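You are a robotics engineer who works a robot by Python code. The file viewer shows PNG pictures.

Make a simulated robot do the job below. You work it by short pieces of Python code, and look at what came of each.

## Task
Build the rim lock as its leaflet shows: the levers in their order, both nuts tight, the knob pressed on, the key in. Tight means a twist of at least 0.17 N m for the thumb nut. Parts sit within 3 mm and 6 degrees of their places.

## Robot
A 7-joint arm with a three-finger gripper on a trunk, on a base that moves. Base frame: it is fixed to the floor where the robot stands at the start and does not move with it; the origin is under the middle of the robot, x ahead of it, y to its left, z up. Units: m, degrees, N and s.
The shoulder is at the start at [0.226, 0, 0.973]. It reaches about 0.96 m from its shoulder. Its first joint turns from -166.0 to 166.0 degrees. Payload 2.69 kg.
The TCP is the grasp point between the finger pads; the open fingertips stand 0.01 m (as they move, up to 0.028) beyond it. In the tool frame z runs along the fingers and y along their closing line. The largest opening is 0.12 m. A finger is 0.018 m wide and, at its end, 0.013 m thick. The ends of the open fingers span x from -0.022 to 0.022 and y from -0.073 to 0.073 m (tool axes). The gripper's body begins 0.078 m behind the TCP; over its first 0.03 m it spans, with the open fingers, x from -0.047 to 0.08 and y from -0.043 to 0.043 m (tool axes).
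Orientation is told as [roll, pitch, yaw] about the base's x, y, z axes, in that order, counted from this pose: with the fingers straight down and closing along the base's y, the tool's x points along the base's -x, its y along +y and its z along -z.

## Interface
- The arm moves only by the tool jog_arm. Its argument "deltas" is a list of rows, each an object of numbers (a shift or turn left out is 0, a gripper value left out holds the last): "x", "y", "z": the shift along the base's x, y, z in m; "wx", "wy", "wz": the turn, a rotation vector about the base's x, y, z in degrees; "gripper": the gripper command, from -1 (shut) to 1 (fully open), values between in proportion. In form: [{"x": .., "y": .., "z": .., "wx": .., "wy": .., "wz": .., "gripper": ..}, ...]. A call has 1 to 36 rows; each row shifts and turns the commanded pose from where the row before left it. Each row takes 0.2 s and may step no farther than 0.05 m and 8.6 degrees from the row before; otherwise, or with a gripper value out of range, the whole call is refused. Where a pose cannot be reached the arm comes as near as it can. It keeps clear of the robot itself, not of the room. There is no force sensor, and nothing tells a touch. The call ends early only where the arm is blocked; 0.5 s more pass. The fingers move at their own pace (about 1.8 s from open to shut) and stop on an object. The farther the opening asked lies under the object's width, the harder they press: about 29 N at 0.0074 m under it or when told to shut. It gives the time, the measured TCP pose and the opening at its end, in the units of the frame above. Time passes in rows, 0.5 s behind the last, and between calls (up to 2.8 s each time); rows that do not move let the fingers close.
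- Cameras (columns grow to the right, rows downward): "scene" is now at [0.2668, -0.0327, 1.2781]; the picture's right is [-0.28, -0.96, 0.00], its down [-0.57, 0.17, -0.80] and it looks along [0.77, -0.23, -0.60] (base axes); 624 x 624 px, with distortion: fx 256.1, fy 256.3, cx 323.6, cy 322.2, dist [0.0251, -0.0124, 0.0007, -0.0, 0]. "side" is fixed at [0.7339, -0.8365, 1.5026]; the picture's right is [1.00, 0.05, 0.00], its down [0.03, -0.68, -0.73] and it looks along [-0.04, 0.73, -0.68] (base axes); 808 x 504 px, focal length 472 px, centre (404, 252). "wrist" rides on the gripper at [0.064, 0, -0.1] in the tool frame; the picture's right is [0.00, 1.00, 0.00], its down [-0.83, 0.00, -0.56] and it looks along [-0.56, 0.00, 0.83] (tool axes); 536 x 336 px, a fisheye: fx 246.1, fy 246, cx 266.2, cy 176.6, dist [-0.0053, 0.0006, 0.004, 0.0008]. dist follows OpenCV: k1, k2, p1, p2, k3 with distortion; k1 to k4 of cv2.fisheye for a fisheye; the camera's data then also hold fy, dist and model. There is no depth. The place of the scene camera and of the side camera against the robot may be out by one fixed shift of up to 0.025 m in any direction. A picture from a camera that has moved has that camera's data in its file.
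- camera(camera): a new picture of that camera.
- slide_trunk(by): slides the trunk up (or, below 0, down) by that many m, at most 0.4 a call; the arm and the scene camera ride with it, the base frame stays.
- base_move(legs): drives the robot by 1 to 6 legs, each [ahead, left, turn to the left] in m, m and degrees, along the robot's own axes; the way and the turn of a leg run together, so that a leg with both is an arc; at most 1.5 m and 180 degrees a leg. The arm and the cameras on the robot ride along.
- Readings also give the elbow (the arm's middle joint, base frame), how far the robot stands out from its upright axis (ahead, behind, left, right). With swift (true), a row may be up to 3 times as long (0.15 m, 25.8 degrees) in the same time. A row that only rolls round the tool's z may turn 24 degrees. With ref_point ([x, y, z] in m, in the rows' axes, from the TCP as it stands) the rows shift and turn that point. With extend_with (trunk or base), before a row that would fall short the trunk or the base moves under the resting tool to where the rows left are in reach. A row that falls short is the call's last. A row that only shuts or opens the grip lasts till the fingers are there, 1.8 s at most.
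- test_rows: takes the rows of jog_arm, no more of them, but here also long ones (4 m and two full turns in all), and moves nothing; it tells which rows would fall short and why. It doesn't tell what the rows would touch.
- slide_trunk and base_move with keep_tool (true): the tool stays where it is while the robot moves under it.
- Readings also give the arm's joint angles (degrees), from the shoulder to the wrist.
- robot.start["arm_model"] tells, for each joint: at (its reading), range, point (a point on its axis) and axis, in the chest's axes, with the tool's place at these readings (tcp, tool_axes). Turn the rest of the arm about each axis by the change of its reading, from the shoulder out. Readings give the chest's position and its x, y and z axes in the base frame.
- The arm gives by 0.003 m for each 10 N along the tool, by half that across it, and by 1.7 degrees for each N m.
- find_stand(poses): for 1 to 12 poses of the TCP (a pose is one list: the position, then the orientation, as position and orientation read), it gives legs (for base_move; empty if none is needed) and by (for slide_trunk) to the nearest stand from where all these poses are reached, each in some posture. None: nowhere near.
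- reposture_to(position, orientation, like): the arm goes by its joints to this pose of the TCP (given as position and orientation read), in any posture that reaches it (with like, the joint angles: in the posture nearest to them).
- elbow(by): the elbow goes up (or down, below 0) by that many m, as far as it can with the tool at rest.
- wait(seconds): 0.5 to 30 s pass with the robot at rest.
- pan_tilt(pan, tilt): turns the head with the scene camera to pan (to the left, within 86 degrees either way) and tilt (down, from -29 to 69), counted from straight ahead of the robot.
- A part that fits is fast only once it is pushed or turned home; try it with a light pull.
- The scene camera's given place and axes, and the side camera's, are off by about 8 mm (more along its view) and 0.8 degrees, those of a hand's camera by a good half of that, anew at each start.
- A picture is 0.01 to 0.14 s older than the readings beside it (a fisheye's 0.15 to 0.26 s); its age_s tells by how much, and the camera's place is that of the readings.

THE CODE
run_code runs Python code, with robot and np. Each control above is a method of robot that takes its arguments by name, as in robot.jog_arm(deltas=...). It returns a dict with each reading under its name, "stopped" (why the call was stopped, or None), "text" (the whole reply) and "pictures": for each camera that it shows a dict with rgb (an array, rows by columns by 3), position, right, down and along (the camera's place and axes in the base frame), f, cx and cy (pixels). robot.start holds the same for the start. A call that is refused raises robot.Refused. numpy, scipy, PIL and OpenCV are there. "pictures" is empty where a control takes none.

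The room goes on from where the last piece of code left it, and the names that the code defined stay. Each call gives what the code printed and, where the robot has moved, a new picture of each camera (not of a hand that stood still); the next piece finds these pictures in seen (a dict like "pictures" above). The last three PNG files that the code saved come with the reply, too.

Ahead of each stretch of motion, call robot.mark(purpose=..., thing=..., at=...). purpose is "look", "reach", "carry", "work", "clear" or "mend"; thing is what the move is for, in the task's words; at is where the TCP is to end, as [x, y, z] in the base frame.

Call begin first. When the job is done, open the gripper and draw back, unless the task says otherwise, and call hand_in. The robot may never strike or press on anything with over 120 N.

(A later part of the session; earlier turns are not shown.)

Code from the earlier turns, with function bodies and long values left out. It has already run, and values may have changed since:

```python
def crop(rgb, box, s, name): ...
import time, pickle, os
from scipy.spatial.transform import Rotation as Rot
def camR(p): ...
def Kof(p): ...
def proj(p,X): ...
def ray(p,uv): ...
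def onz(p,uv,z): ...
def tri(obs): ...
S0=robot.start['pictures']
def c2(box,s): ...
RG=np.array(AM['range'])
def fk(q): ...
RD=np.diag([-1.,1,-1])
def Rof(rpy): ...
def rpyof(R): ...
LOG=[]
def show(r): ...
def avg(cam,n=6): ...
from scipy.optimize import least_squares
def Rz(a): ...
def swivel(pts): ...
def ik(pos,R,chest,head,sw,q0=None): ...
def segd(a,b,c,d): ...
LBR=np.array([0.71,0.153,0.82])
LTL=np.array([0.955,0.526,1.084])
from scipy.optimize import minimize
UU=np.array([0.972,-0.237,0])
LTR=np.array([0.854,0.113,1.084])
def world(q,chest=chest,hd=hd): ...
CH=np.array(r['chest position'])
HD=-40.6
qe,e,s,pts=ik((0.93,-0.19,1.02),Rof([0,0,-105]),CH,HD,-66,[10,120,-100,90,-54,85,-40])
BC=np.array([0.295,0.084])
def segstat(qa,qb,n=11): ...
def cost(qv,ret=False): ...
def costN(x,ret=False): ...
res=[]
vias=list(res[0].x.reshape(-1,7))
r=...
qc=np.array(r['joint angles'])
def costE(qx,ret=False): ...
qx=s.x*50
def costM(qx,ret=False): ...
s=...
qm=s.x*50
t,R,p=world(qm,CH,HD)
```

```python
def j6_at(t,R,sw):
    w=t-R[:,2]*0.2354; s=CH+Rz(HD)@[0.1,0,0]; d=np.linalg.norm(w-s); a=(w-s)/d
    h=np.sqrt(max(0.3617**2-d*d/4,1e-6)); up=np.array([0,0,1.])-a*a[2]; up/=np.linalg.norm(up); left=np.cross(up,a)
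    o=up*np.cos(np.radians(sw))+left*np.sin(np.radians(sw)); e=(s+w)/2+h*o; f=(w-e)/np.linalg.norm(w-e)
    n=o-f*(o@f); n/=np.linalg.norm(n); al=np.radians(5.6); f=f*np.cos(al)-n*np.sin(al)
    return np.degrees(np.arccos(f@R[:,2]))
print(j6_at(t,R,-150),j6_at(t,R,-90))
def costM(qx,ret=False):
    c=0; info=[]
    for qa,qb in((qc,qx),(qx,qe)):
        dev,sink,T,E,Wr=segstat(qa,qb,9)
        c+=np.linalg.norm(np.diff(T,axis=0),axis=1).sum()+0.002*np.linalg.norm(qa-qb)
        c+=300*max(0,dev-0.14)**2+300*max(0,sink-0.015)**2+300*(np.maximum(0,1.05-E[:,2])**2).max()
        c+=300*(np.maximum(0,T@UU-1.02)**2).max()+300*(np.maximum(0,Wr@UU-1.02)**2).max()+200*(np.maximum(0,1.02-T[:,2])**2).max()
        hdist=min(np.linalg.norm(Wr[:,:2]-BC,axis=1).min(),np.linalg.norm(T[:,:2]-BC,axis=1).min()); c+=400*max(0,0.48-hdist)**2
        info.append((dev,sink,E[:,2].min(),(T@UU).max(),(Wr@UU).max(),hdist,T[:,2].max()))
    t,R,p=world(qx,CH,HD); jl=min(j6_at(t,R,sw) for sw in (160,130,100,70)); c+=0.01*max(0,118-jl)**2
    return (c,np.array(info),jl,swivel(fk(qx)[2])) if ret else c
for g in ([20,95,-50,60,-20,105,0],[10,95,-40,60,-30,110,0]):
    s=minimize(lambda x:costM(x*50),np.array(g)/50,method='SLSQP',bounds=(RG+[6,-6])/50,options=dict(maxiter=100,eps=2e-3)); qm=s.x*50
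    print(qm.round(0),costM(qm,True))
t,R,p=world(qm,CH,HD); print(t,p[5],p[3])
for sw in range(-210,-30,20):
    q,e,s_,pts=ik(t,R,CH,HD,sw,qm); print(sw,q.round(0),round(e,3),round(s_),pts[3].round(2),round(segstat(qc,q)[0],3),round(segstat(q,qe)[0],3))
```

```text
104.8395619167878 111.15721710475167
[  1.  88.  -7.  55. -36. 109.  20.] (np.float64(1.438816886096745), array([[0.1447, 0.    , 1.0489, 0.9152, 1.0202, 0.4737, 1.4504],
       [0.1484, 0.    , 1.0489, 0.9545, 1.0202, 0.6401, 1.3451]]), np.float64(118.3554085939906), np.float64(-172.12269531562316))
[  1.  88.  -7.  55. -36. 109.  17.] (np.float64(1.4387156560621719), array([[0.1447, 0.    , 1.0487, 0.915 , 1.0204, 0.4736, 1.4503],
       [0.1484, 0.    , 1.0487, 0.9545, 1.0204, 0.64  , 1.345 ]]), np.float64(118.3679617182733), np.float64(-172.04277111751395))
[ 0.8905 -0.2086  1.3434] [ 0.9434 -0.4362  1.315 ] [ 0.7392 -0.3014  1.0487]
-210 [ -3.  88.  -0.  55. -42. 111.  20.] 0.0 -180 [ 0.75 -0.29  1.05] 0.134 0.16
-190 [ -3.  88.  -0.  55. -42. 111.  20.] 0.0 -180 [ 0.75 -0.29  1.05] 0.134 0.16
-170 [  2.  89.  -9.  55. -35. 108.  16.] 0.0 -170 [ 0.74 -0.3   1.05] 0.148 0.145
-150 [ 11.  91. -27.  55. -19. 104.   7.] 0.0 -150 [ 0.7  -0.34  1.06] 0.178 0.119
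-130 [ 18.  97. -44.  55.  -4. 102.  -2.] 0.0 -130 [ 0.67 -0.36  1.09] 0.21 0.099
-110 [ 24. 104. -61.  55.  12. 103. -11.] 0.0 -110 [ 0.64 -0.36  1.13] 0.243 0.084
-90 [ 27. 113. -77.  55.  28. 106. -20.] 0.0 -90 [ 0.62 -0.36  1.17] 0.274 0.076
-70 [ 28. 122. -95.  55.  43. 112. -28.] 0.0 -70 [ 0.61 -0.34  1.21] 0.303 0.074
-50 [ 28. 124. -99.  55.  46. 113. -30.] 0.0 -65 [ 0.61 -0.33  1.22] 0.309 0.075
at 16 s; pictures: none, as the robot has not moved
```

```python
def repo(t,R,q):
    return robot.reposture_to(position=[float(v) for v in t],orientation=[float(v) for v in rpyof(R)],like=[float(v) for v in q])
t,R,p=world(qm,CH,HD); q1=ik(t,R,CH,HD,-160,qm)[0]
try:
    r=repo(t,R,q1); show(r)
    qn=np.array(r['joint angles']); print(segstat(qn,qe)[:2])
    if qn[2]<5 and segstat(qn,qe)[0]<0.17:
        r=repo([0.93,-0.19,1.02],Rof([0,0,-105]),qe); show(r)
except robot.Refused as e: print('refused',e)
```

```text
{'stopped': None, 'clock': 20.4, 'position': [0.8916, -0.2103, 1.3432], 'orientation': [-100.4, 46.0, -174.4], 'gripper_width': 0.1202, 'joint angles': [27.0, 111.5, -75.2, 55.2, 25.7, 105.6, -19.3], 'elbow': [0.6241, -0.3595, 1.1628], 'robot x, y, heading': [0.2953, 0.0838, -40.5], 'chest position': [0.3901, -0.0006, 1.0231]}
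(np.float64(0.07719752963652121), np.float64(0.0))
{'stopped': None, 'clock': 23.1, 'position': [0.9312, -0.1896, 1.0196], 'orientation': [-0.2, 0.0, -105.2], 'gripper_width': 0.1202, 'joint angles': [27.9, 114.8, -76.8, 96.3, -63.4, 99.3, -42.1], 'elbow': [0.6164, -0.3558, 1.1824], 'robot x, y, heading': [0.2953, 0.0838, -40.5], 'chest position': [0.3901, -0.0018, 1.0228]}
at 23 s; pictures: scene, wrist, side
```

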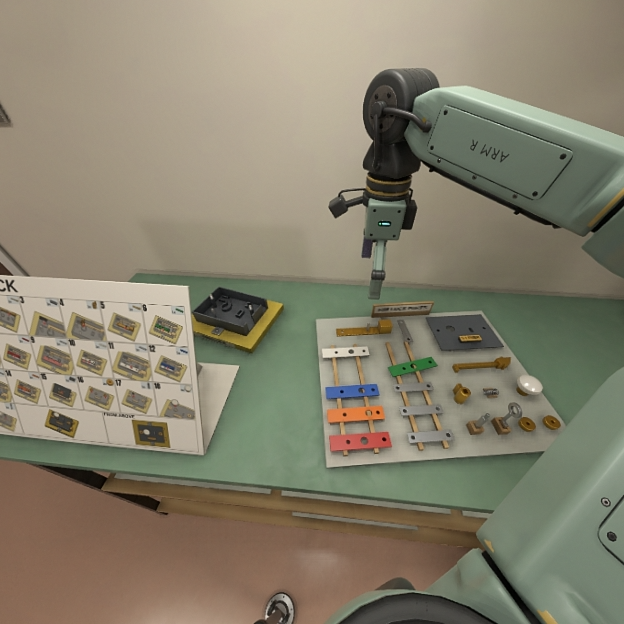

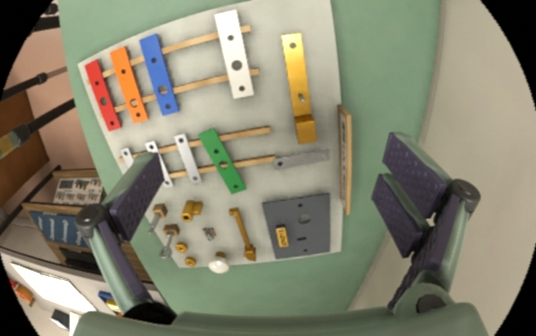

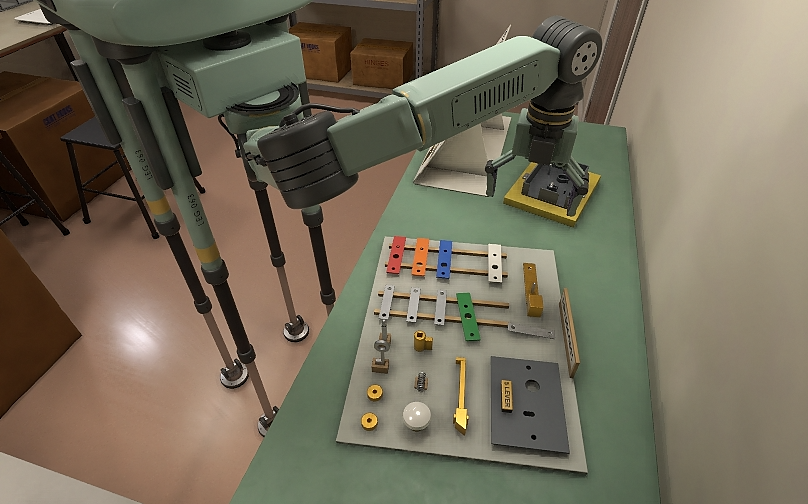

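```python
VIEWS={}
def snap(name,n=4,cams=('wrist',)):
    for c in cams:
        p=avg(c,n); p['read']={k:LAST.get(k) for k in ('position','orientation','joint angles','gripper_width','chest position','chest axes')}; p['cmd']=(CMD['p'].copy(),CMD['R'].copy())
        VIEWS[name if c=='wrist' else name+'_'+c]=p
    return VIEWS.get(name)
LAST=r; CMD=dict(p=np.array([0.93,-0.19,1.02]),R=Rof([0,0,-105]),g=1.0)
def gcmd(w): return float(np.clip(w/0.06-1,-1,1))
def rows_to(wps,v=0.035,w=7.0,ease=True,start=None):
    # wps: list of (pos, R or yaw or None, grip or None[, step])
    p=(start or CMD)['p'].copy(); R=(start or CMD)['R'].copy(); g=(start or CMD)['g']; rows=[]
    for k,wp in enumerate(wps):
        p1=np.array(wp[0],float) if wp[0] is not None else p; R1=wp[1] if len(wp)>1 else None
        R1=R if R1 is None else (Rof([0,0,R1]) if np.isscalar(R1) else R1)
        g1=wp[2] if len(wp)>2 else None; vv=wp[3] if len(wp)>3 else v
        rv=np.degrees(Rot.from_matrix(R1@R.T).as_rotvec()); d=p1-p
        roll=np.linalg.norm(rv)>0 and abs(rv@R[:,2])/np.linalg.norm(rv)>0.99999 and np.linalg.norm(d)<1e-9
        n=int(max(1,np.ceil(np.linalg.norm(d)/vv-1e-6),np.ceil(np.linalg.norm(rv)/(20 if roll else w)-1e-6)))
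        fr=[1.0]*n
        if ease and k==len(wps)-1 and np.linalg.norm(d)/n>0.012: fr=[1.0]*(n-1)+[0.7,0.3]
        for f in fr:
            row=dict(zip(('x','y','z','wx','wy','wz'),[float(a) for a in np.r_[d,rv]*f/n]))
            if g1 is not None: row['gripper']=float(g1)
            rows.append(row)
        p,R=p1,R1; g=g if g1 is None else g1
    return rows,dict(p=p,R=R,g=g)
def clearance(r):
    t,R,P=world(np.array(r['joint angles']),np.array(r['chest position']),HD)
    return min(segd(P[i],P[j],a,b) for i,j in((1,3),(3,5)) for a,b in((LTR,LBR),(LTR,LTL)))
def go(*wps,quiet=False,**kw):
    global LAST
    ew=kw.pop('extend_with',None)
    rows,end=rows_to(list(wps),**kw); assert len(rows)<=36,len(rows)
    r=robot.jog_arm(deltas=rows,**({'extend_with':ew} if ew else {})); LAST=r; CMD.update(end)
    e=(np.array(r['position'])-CMD['p'])*1000; eo=np.degrees(Rot.from_matrix(Rof(r['orientation'])@CMD['R'].T).as_rotvec())
    LOG.append((dict(CMD),{k:v for k,v in r.items() if k!='pictures'}))
    if not quiet or r['stopped']: print('t',r['clock'],'stop',r['stopped'],'pos',r['position'],'err',e.round(1),eo.round(1),'w',r['gripper_width'],'q',r['joint angles'],'chest z',r['chest position'][2],'leaf',round(clearance(r),3))
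    return r
def test(*wps,**kw):
    rows,end=rows_to(list(wps),**kw); t=robot.test_rows(deltas=rows); print(t['text']); return t
snap('t0',6,('wrist','side','scene'))
crop(VIEWS['t0_side']['rgb'],(470,110,610,230),9,'a.png')
crop(VIEWS['t0_scene']['rgb'],(320,170,430,310),7,'b.png')
crop(VIEWS['t0']['rgb'],(60,0,500,336),3,'c.png')
test(((1.035,0.07,0.96),-119),((1.07,0.16,0.925),-119))
```

```text
every row is in reach
at 23 s; pictures: scene, wrist, side, a.png, b.png, c.png
```

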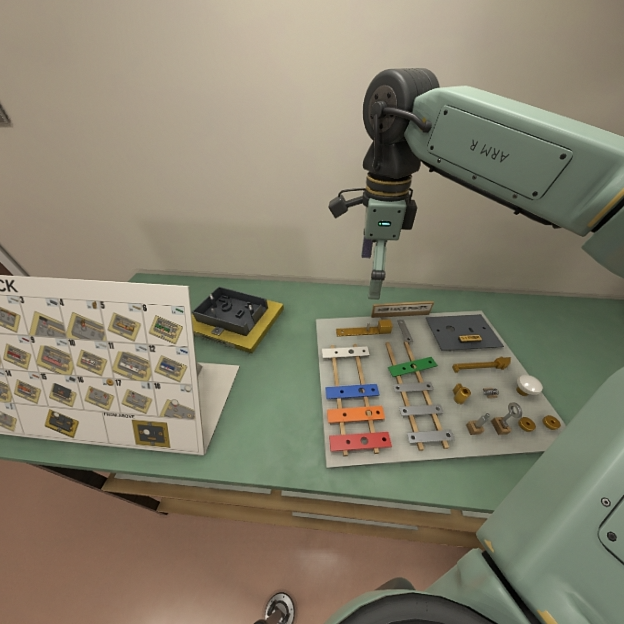

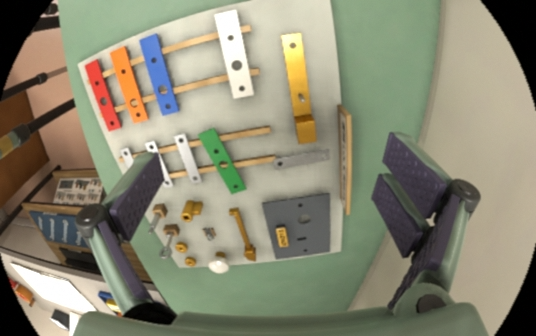

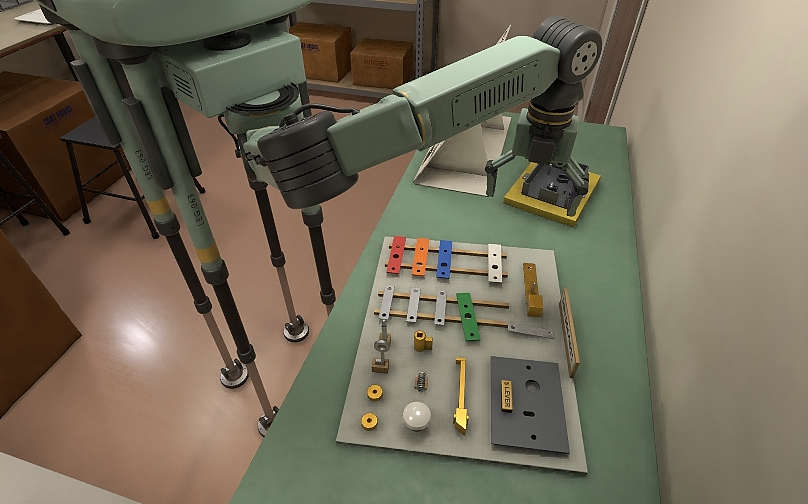

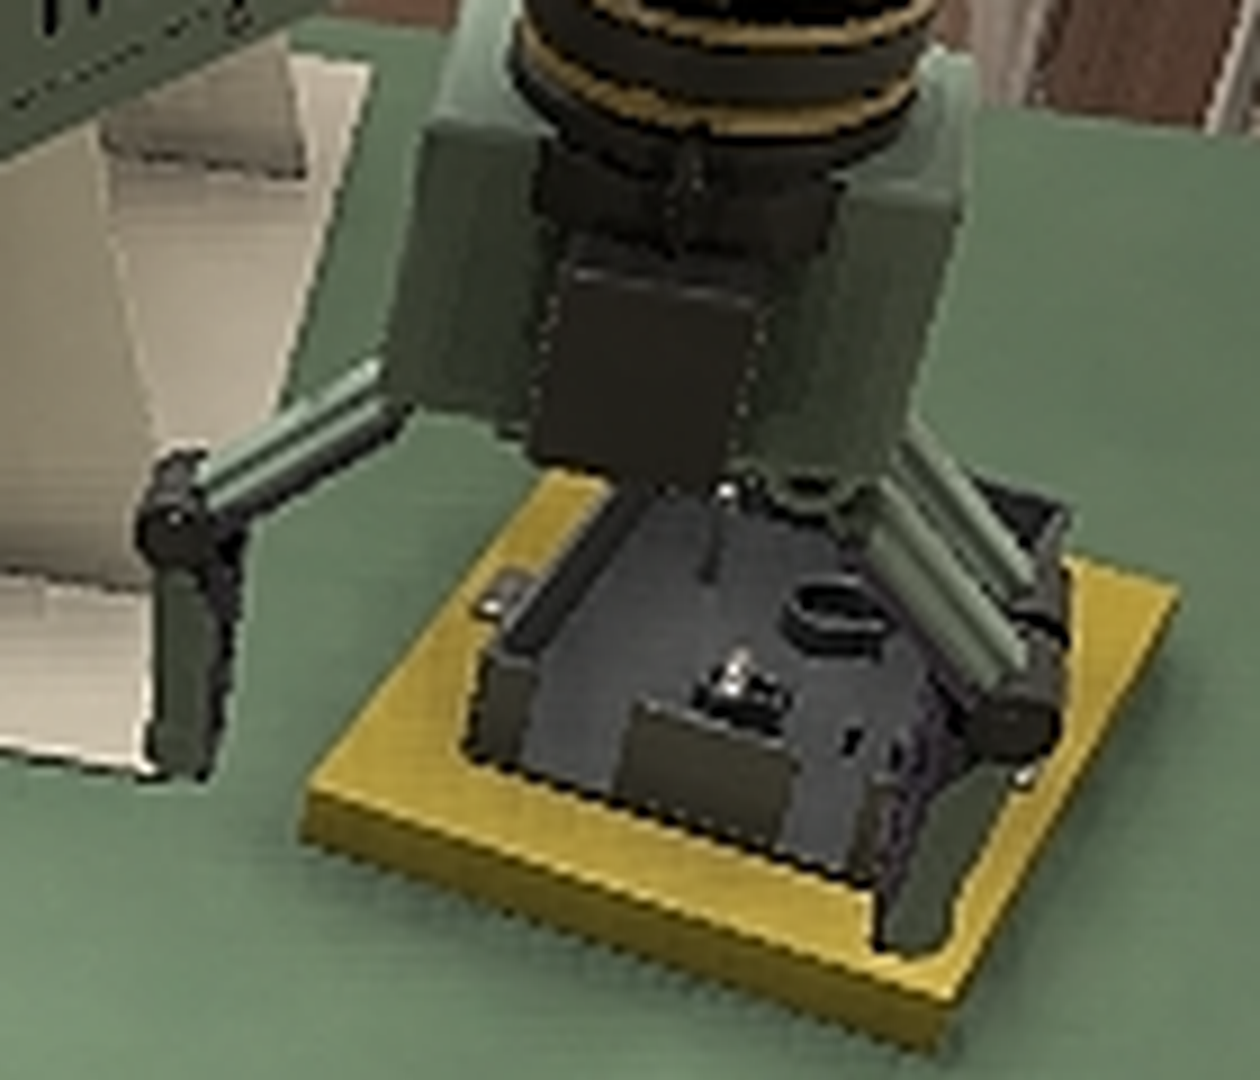

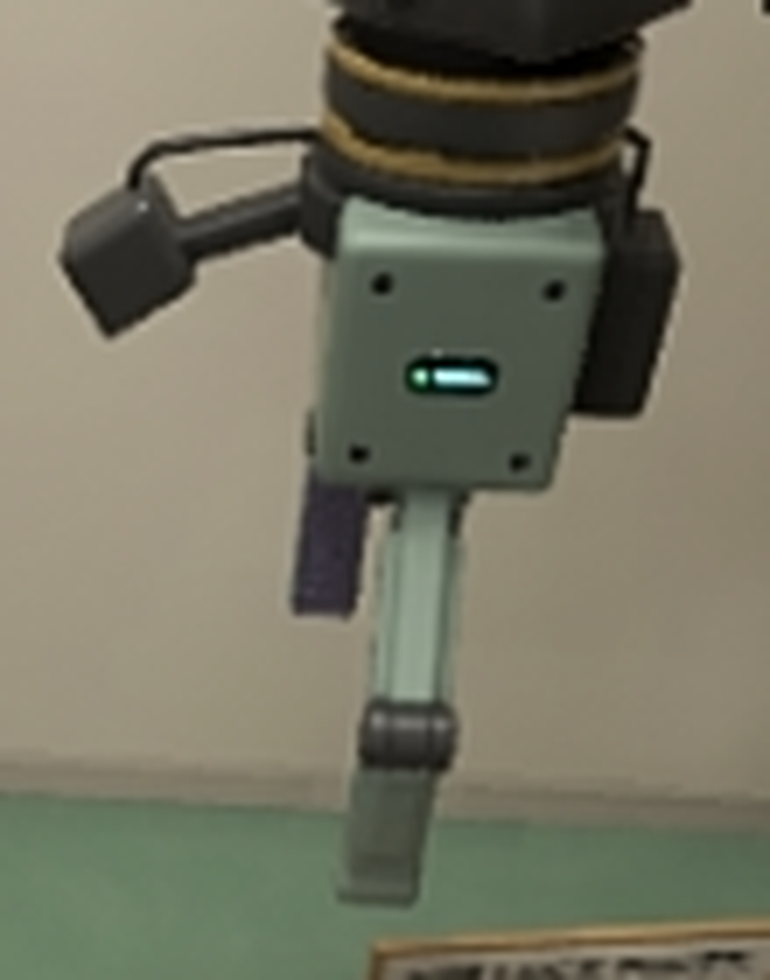

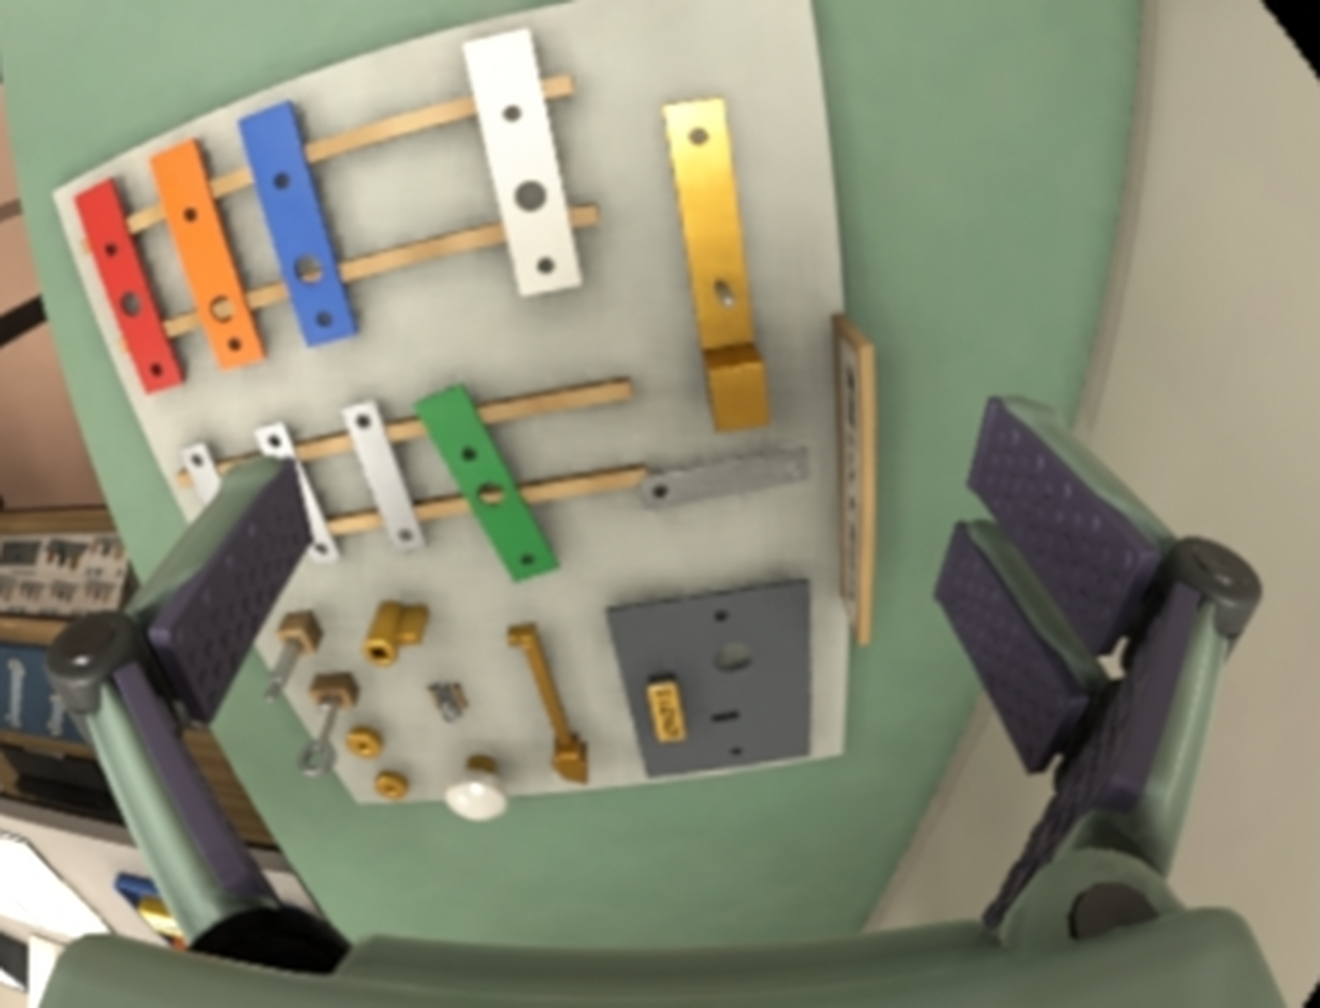

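```python
robot.mark(purpose='look',thing='lock case',at=[1.07,0.16,0.925])
go(((1.01,-0.04,0.99),-112),((1.04,0.075,0.95),-119)); snap('c0',6,('wrist','side','scene'))
crop(VIEWS['c0']['rgb'],(120,0,420,200),4,'a.png')
```

```text
t 25.5 stop None pos [1.0418, 0.0748, 0.9494] err [ 1.8 -0.2 -0.6] [-0.3 -0.1  0.1] w 0.1202 q [-15.3, 110.1, -90.8, 75.2, -70.4, 94.3, -10.6] chest z 1.0227 leaf 0.182
at 26 s; pictures: scene, wrist, side, a.png
```

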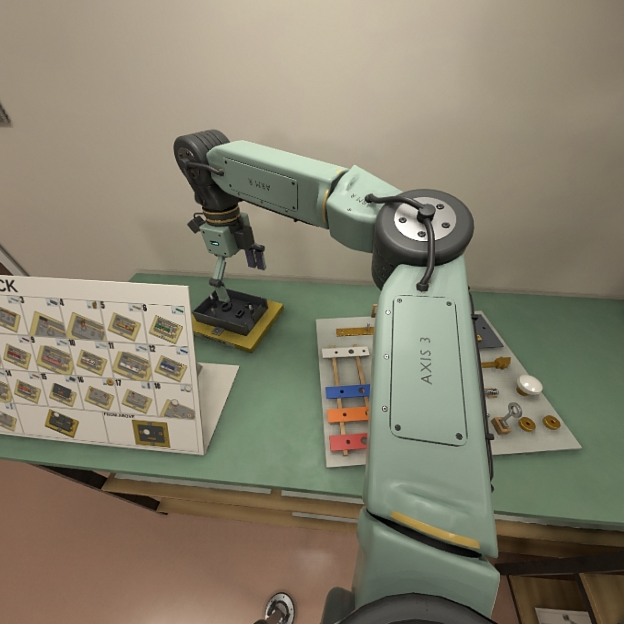

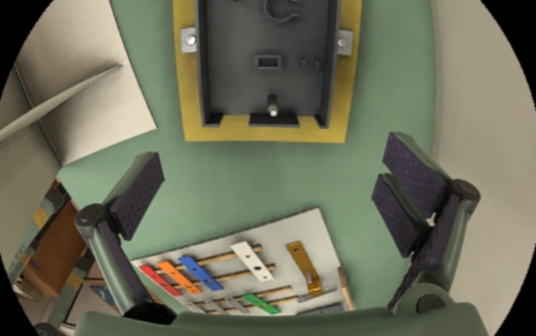

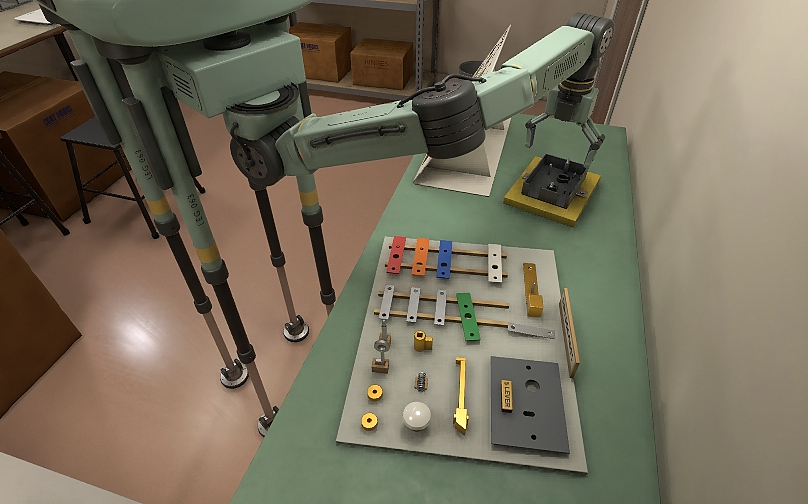

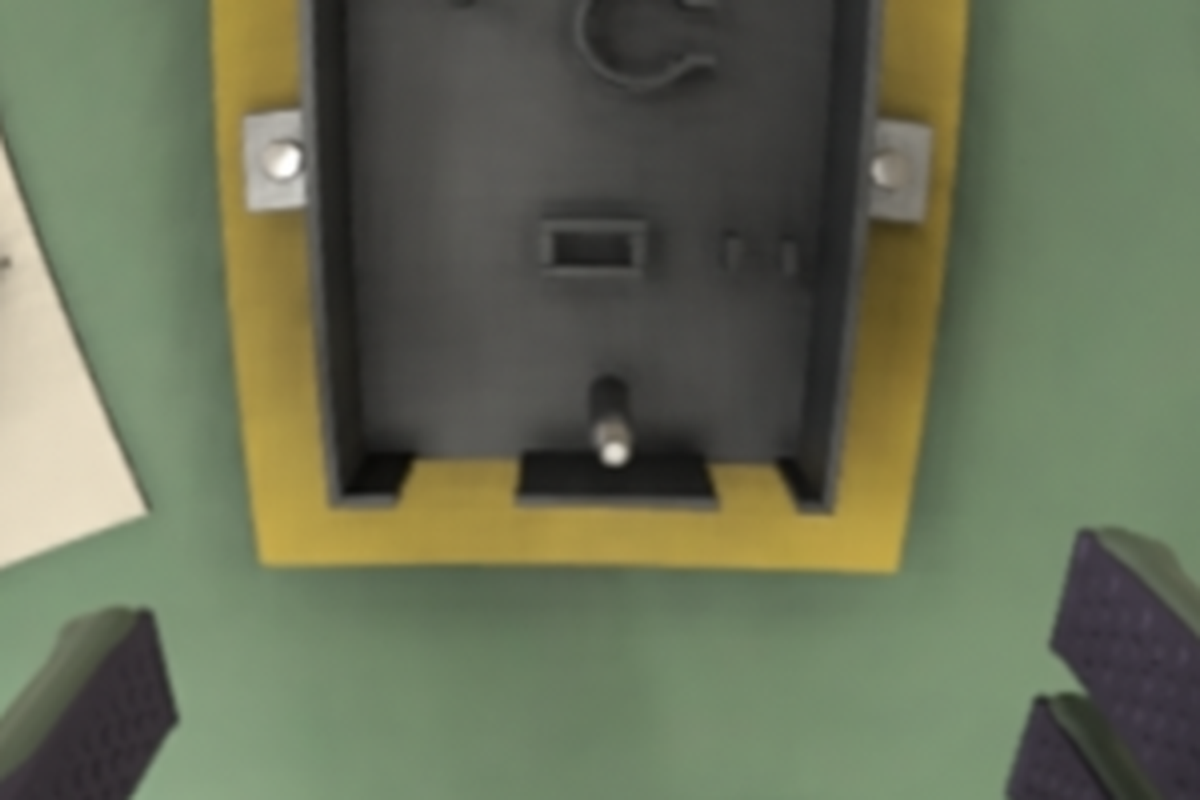

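```python
p=VIEWS['c0']; g=c2((120,0),4)
for uv in [(330,507),(833,514)]: print(onz(p,g(*uv),0.874))
go(((1.066,0.143,0.905),-119)); snap('c1',8,('wrist','side','scene'))
crop(VIEWS['c1']['rgb'],(130,0,410,260),4.5,'a.png')
```

```text
[[0.9925 0.0937 0.874 ]]
[[1.0786 0.0449 0.874 ]]
t 26.7 stop None pos [1.0658, 0.1426, 0.9063] err [-0.2 -0.4  1.3] [-0.1 -0.   0.1] w 0.1202 q [-27.0, 105.7, -95.2, 64.7, -73.7, 92.1, -10.5] chest z 1.0227 leaf 0.138
at 27 s; pictures: scene, wrist, side, a.png
```

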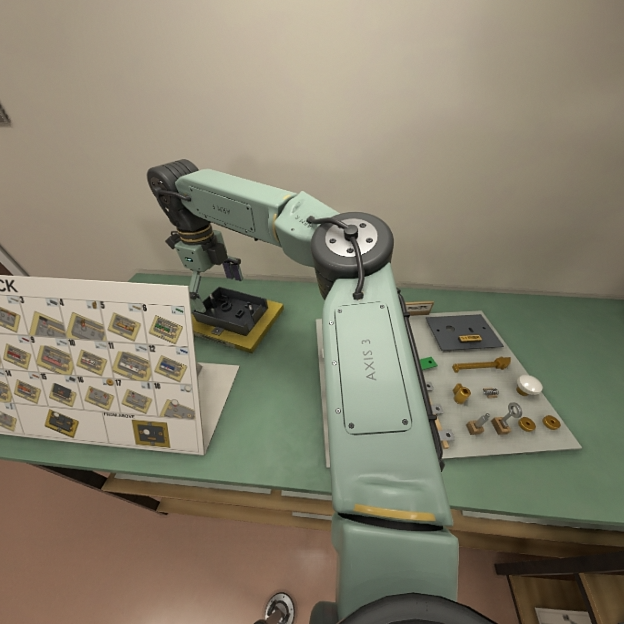

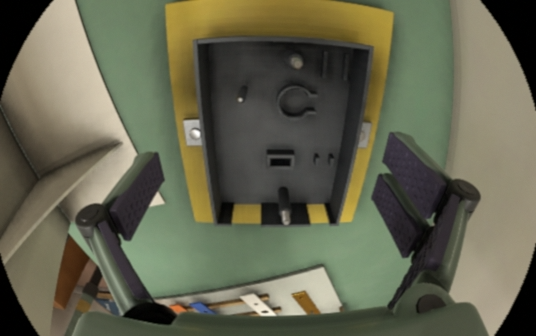

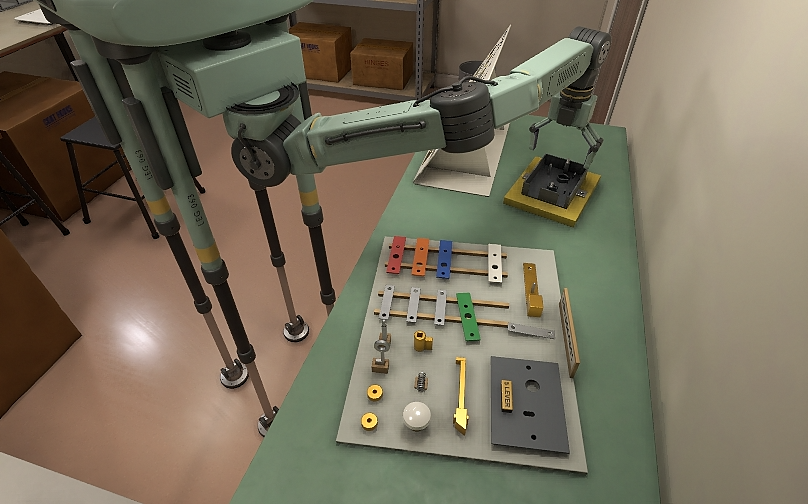

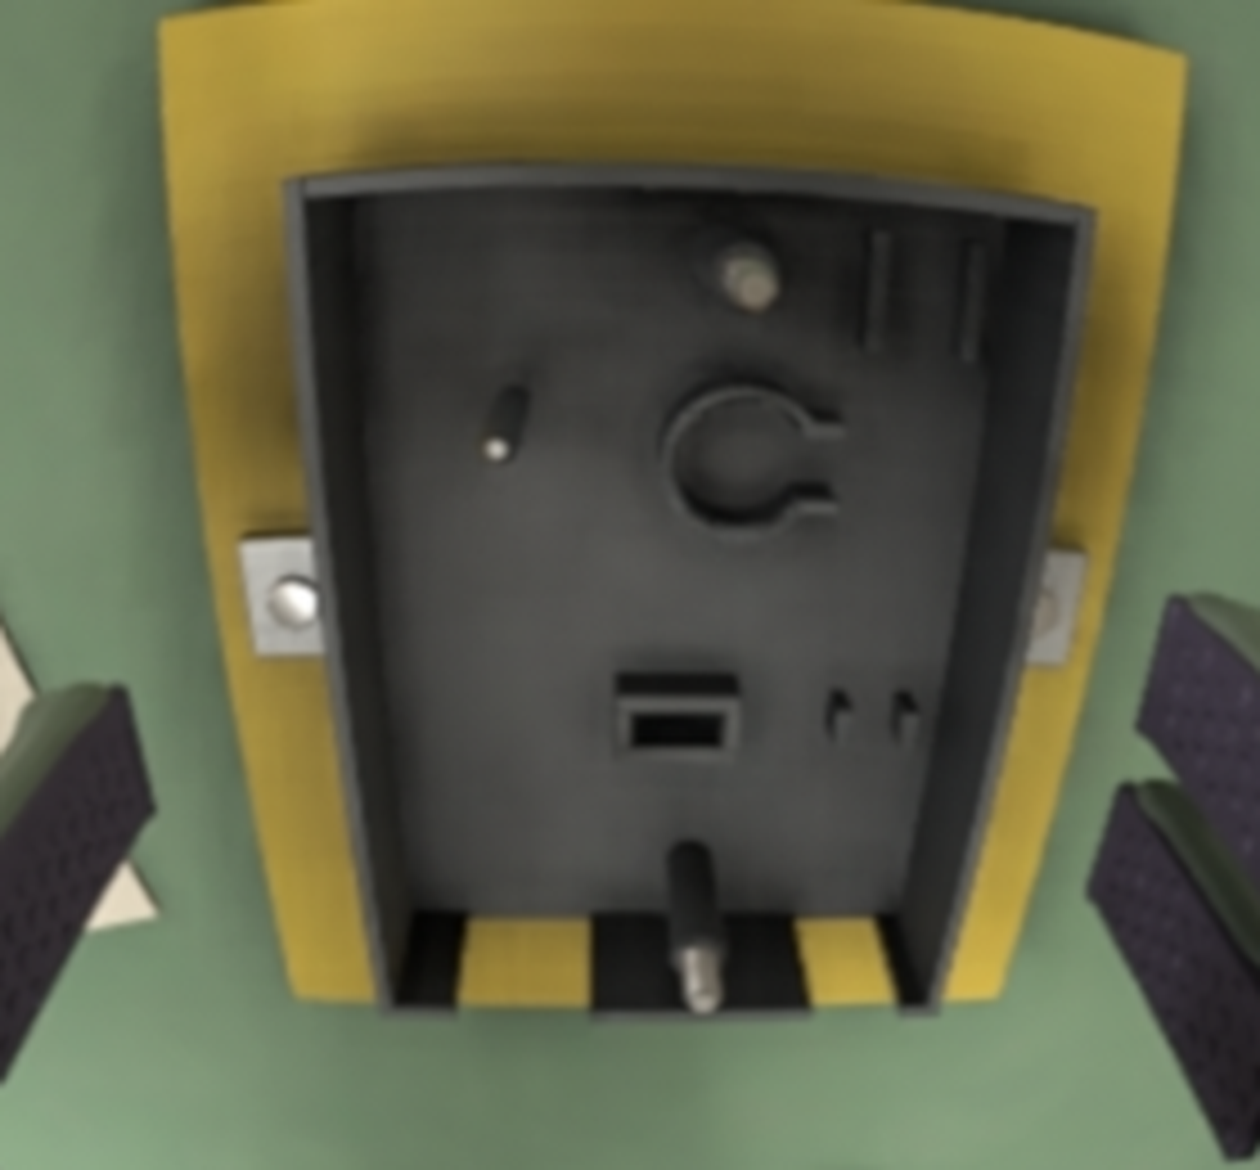

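```python
g0=c2((120,0),4); g1=c2((130,0),4.5); c0=VIEWS['c0']; c1=VIEWS['c1']
F={'rim nf':((330,507),(379,1017)),'rim ff':((833,514),(941,1016)),'gapA top1':((396,507),(456,1017)),'gapA top2':((516,507),(591,1022)),'gapB top1':((720,510),(813,1020)),'gapB top2':((798,513),(901,1017)),
'gapA fl1':((413,459),(466,916)),'gapA fl2':((521,461),(591,918)),'gapB fl1':((705,463),(795,918)),'gapB fl2':((778,464),(875,917)),
'jig nf':((259,567),(294,998)),'jig ff':((899,573),(1001,998)),'stud f top':((614,452),(704,998)),'screw n':((282,160),(294,604)),'ward':((594,247),(678,727)),
'post1':((734,253),(838,723)),'post2':((789,258),(905,727)),'ring end':((718,63),(836,507)),'brk1':((243,115),(239,537)),'brk2':((248,212),(256,656)),'brk3':((934,126),(1087,552)),'brk4':((922,223),(1061,665))}
XA=np.array([0.485,0.875,0]); XB=np.array([0.875,-0.485,0]); O=np.array([1.07,0.134,0])
for k,(a,b) in F.items():
    X,e=tri([(c0,g0(*a)),(c1,g1(*b))]); print(f'{k:12s}',X,'a,b',round((X-O)@XA*1000,1),round((X-O)@XB*1000,1),np.round(e,2))
for v in ('t0','c0','c1'):
    p=VIEWS[v]; Rt=Rof(p['read']['orientation']); print(v,Rt.T@(p['position']-p['read']['position']), (Rt.T@camR(p)).T.round(4).tolist())
crop(c0['rgb'],(90,130,190,250),9,'a.png'); crop(c0['rgb'],(360,120,470,270),8,'b.png')
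```

```text
rim nf       [0.9888 0.0909 0.8632] a,b -77.1 -50.1 [1.4  1.36]
rim ff       [1.0808 0.0378 0.8607] a,b -78.9 56.1 [2.01 1.91]
gapA top1    [1.0007 0.0833 0.8617] a,b -78.0 -36.0 [1.74 1.69]
gapA top2    [1.0227 0.071  0.8622] a,b -78.1 -10.8 [1.83 1.76]
gapB top1    [1.0591 0.05   0.8611] a,b -78.8 31.2 [1.5  1.41]
gapB top2    [1.0739 0.0413 0.8605] a,b -79.2 48.4 [1.81 1.71]
gapA fl1     [1.     0.0842 0.8328] a,b -77.5 -37.1 [1.5  1.48]
gapA fl2     [1.0217 0.0706 0.8313] a,b -78.9 -11.5 [1.77 1.74]
gapB fl1     [1.0592 0.0495 0.8307] a,b -79.2 31.5 [1.42 1.37]
gapB fl2     [1.0746 0.0414 0.831 ] a,b -78.8 48.9 [1.24 1.18]
jig nf       [0.9481 0.0797 0.8294] a,b -106.6 -80.3 [1.51 1.47]
jig ff       [ 1.0922 -0.0034  0.8254] a,b -109.5 86.0 [1.45 1.35]
stud f top   [1.0471 0.0747 0.8711] a,b -62.9 8.7 [1.88 1.82]
screw n      [1.0135 0.1593 0.837 ] a,b -5.3 -61.7 [1.35 1.47]
ward         [1.0608 0.1082 0.8414] a,b -27.0 4.5 [1.33 1.36]
post1        [1.0861 0.0932 0.8376] a,b -27.9 33.9 [0.8  0.79]
post2        [1.0965 0.0871 0.8382] a,b -28.2 46.0 [1.09 1.09]
ring end     [1.1016 0.1319 0.8404] a,b 13.4 28.7 [0.93 1.  ]
brk1         [1.0105 0.1738 0.8329] a,b 6.0 -71.4 [1.2  1.33]
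brk2         [1.     0.1541 0.8347] a,b -16.3 -71.0 [1.31 1.4 ]
brk3         [1.1407 0.1002 0.8307] a,b 4.8 78.3 [0.66 0.65]
brk4         [1.1289 0.0806 0.8309] a,b -18.1 77.4 [0.84 0.82]
t0 [ 0.0631 -0.0024 -0.1004] [[0.0075, 1.0, 0.0003], [-0.8303, 0.0065, -0.5572], [-0.5572, 0.0039, 0.8303]]
c0 [ 0.0636 -0.0021 -0.1015] [[0.0048, 1.0, 0.0028], [-0.8322, 0.0055, -0.5544], [-0.5544, 0.0004, 0.8322]]
c1 [ 0.064   0.002  -0.1003] [[0.0063, 1.0001, 0.002], [-0.8307, 0.0064, -0.5566], [-0.5567, 0.0019, 0.8307]]
at 27 s; pictures: a.png, b.png
```

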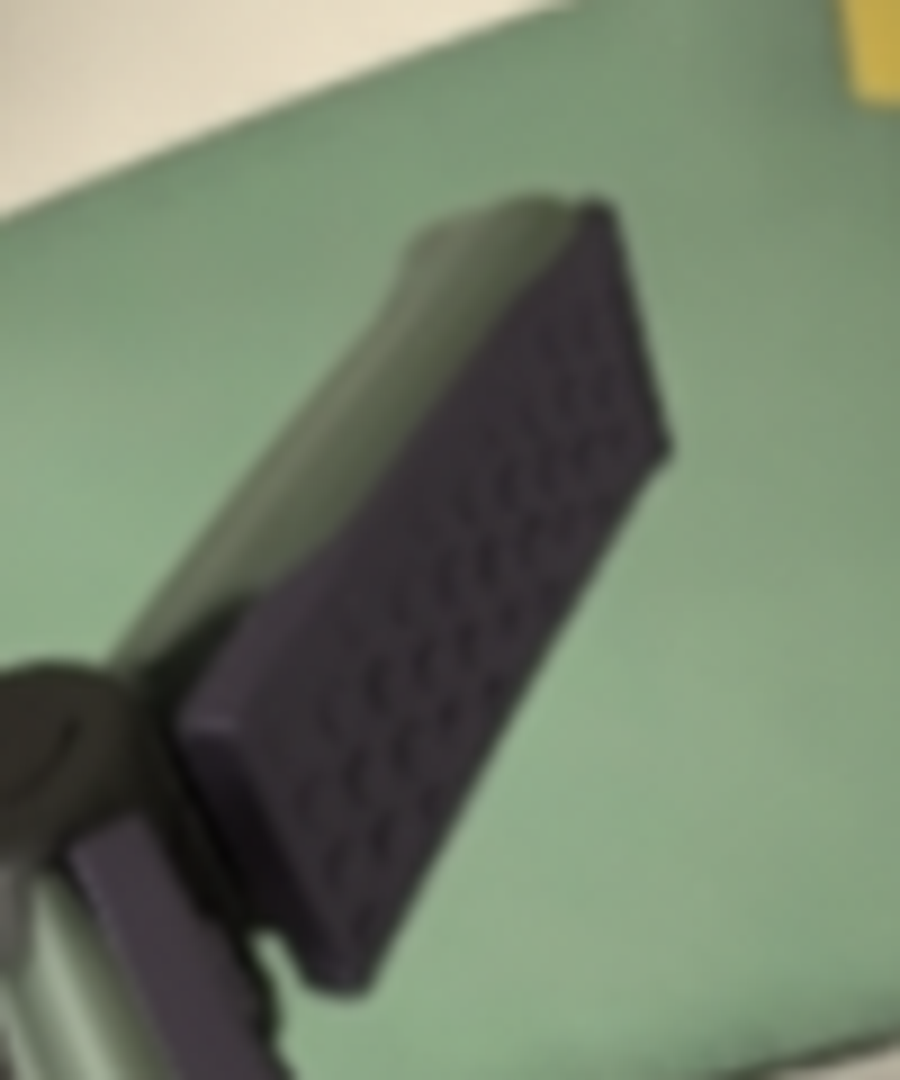

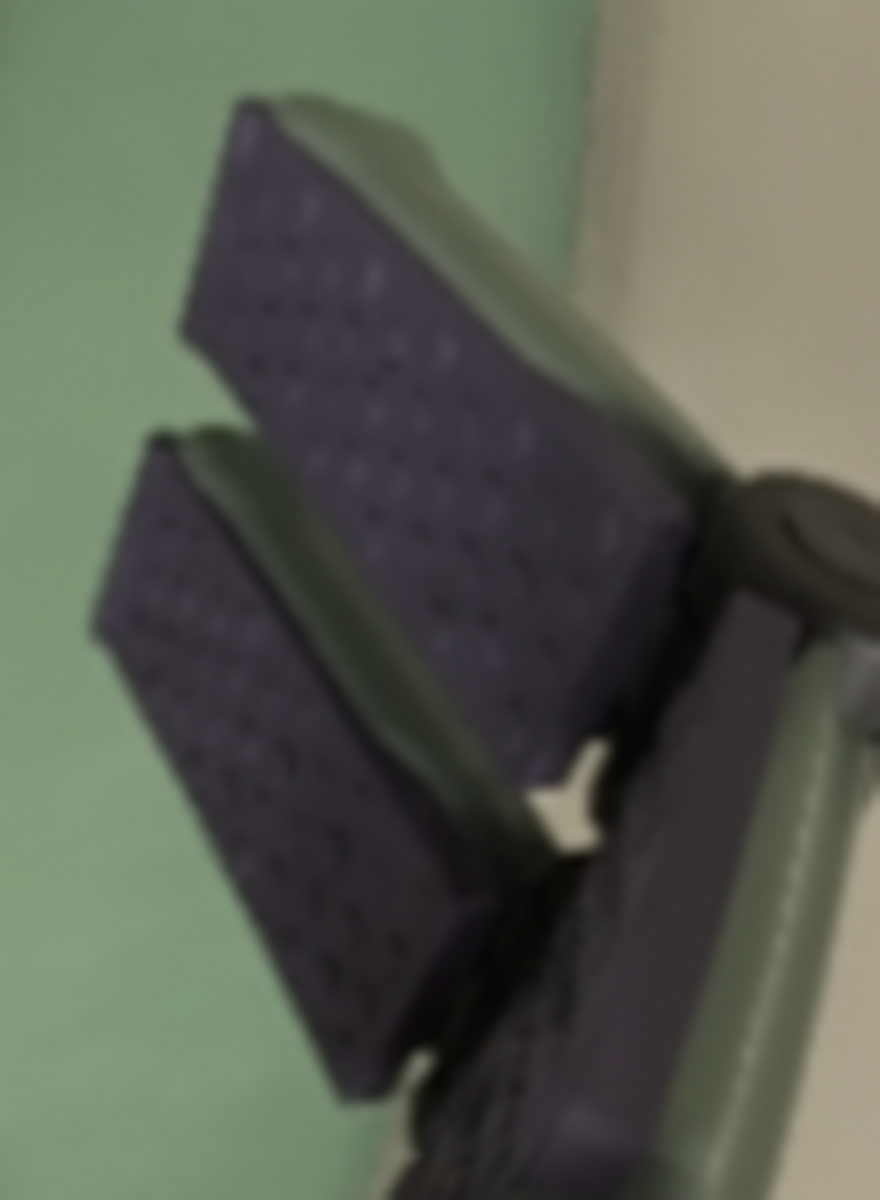

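```python
WI={k:c0[k] for k in ('f','fy','cx','cy','dist','model')}
ang=np.radians(33.8)
RC0=np.array([[0,1,0],[-np.cos(ang),0,-np.sin(ang)],[-np.sin(ang),0,np.cos(ang)]]).T; TC0=np.array([0.064,0,-0.1])
def mkcam(pos,R): 
    d=dict(WI); d.update(position=np.array(pos),right=R[:,0],down=R[:,1],along=R[:,2]); return d
ga=c2((90,130),9); gb=c2((360,120),8)
FP=np.array([[.009,-.0601,.01],[-.009,-.0601,.01],[.022,.0601,.01],[.004,.0601,.01],[-.004,.0601,.01],[-.022,.0601,.01]])
FU=np.array([ga(612,198),ga(676,452),gb(237,96),gb(177,330),gb(149,430),gb(89,632)])
print(proj(mkcam(TC0,RC0),FP)-FU)
def f(x): return np.r_[(proj(mkcam(TC0+x[:3]/1000,Rot.from_rotvec(np.radians(x[3:])).as_matrix()@RC0),FP)-FU).ravel()/0.4,x[:3]/4,x[3:]/0.4]
s=least_squares(f,np.zeros(6)); print(s.x,s.fun.round(1))
for v in ('t0','c0','c1'):
    p=VIEWS[v]; t,R,_=world(np.array(p['read']['joint angles']),np.array([0.3901,-0.0008,1.0229]),-40.65)
    print(v,'fk-cmd',((t-p['cmd'][0])*1000).round(1),np.degrees(Rot.from_matrix(R@p['cmd'][1].T).as_rotvec()).round(2),'read-cmd',((p['read']['position']-p['cmd'][0])*1000).round(1),'cam-cmd',((p['position']-p['cmd'][0]-p['cmd'][1]@TC0)*1000).round(1),np.degrees(Rot.from_matrix(camR(p)@(p['cmd'][1]@RC0).T).as_rotvec()).round(2),p['read']['chest position'],p['read']['chest axes'][0])
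print(camR(S0['wrist']).T@RD)
```

```text
[[-3.3786 -3.8133]
 [-3.5042 -4.1048]
 [-6.0665 -6.0896]
 [-5.3948 -4.965 ]
 [-5.0049 -5.0498]
 [-4.4579 -4.8726]]
[ 1.7125 -2.962   2.4711  0.0819 -0.0894 -0.2959] [ 0.4  0.3 -0.2 -0.1 -0.1 -1.3 -0.2  0.9  0.1  0.3  0.  -0.1  0.4 -0.7  0.6  0.2 -0.2 -0.7]
t0 fk-cmd [-0.9  0.6 -1. ] [ 0.08  0.16 -0.04] read-cmd [ 1.2  0.4 -0.4] cam-cmd [-0.8 -0.   0. ] [-0.01  0.23  0.23] [0.3901, -0.0018, 1.0228] [0.7588, -0.6513, -0.0001]
c0 fk-cmd [ 0.5  0.9 -0.3] [-0.03 -0.05  0.05] read-cmd [ 1.8 -0.2 -0.6] cam-cmd [-0.4  1.   0.7] [-0.08 -0.    0.38] [0.39, -0.0017, 1.0227] [0.7588, -0.6513, 0.0001]
c1 fk-cmd [ 0.3 -0.7  0.1] [-0.05 -0.07  0.13] read-cmd [-0.2 -0.4  1.3] cam-cmd [ 1.4 -1.1  1.5] [-0.11  0.08  0.46] [0.39, -0.0018, 1.0227] [0.7588, -0.6514, 0.0]
[[ 0.0036  1.      0.002 ]
 [-0.831   0.0041 -0.5564]
 [-0.5563  0.0003  0.831 ]]
at 27 s; pictures: none, as the robot has not moved
```

```python
im=c1['rgb'].astype(float)
print(im[210:218,255:268,0].mean(0).round(1))
print(im[210:218,303:314,0].mean(0).round(1))
print(im[197:210,245:255,0].mean(1).round(1))
print(im[60:62,190:204,0].mean(0).round(1))
t0=VIEWS['t0']; im=t0['rgb'].astype(float); print(im[60,218:252,1])
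import importlib
for m in ('numba','matplotlib','skimage','torch','jax','trimesh'):
    try: importlib.import_module(m); print(m,'ok')
    except Exception as e: print(m,'no')
print(os.cpu_count())
```

```text
[152.6 153.1 152.5 152.  144.6 118.   68.   31.   23.9  24.   24.   23.8  24.6]
[ 21.6  21.9  22.2  26.   49.4  94.6 139.  163.9 172.  173.6 174.5]
[ 73.8  74.2  73.8  72.9  72.   74.6  85.2 107.4 129.4 135.5 137.5 140.2 143.1]
[112.5 109.  105.5 102.   98.5  97.5  94.   81.5  55.   35.   31.   30.5  28.5  26.5]
[190. 187. 183. 178. 173. 176. 206. 246. 252. 252. 252. 252. 251. 252. 250. 237. 211. 187. 174. 174. 184. 209. 238. 248. 250. 249. 249. 247. 227. 173. 144.
 147. 153. 160.]
numba no
matplotlib no
skimage no
torch no
jax no
trimesh no
2
at 27 s; pictures: none, as the robot has not moved
```

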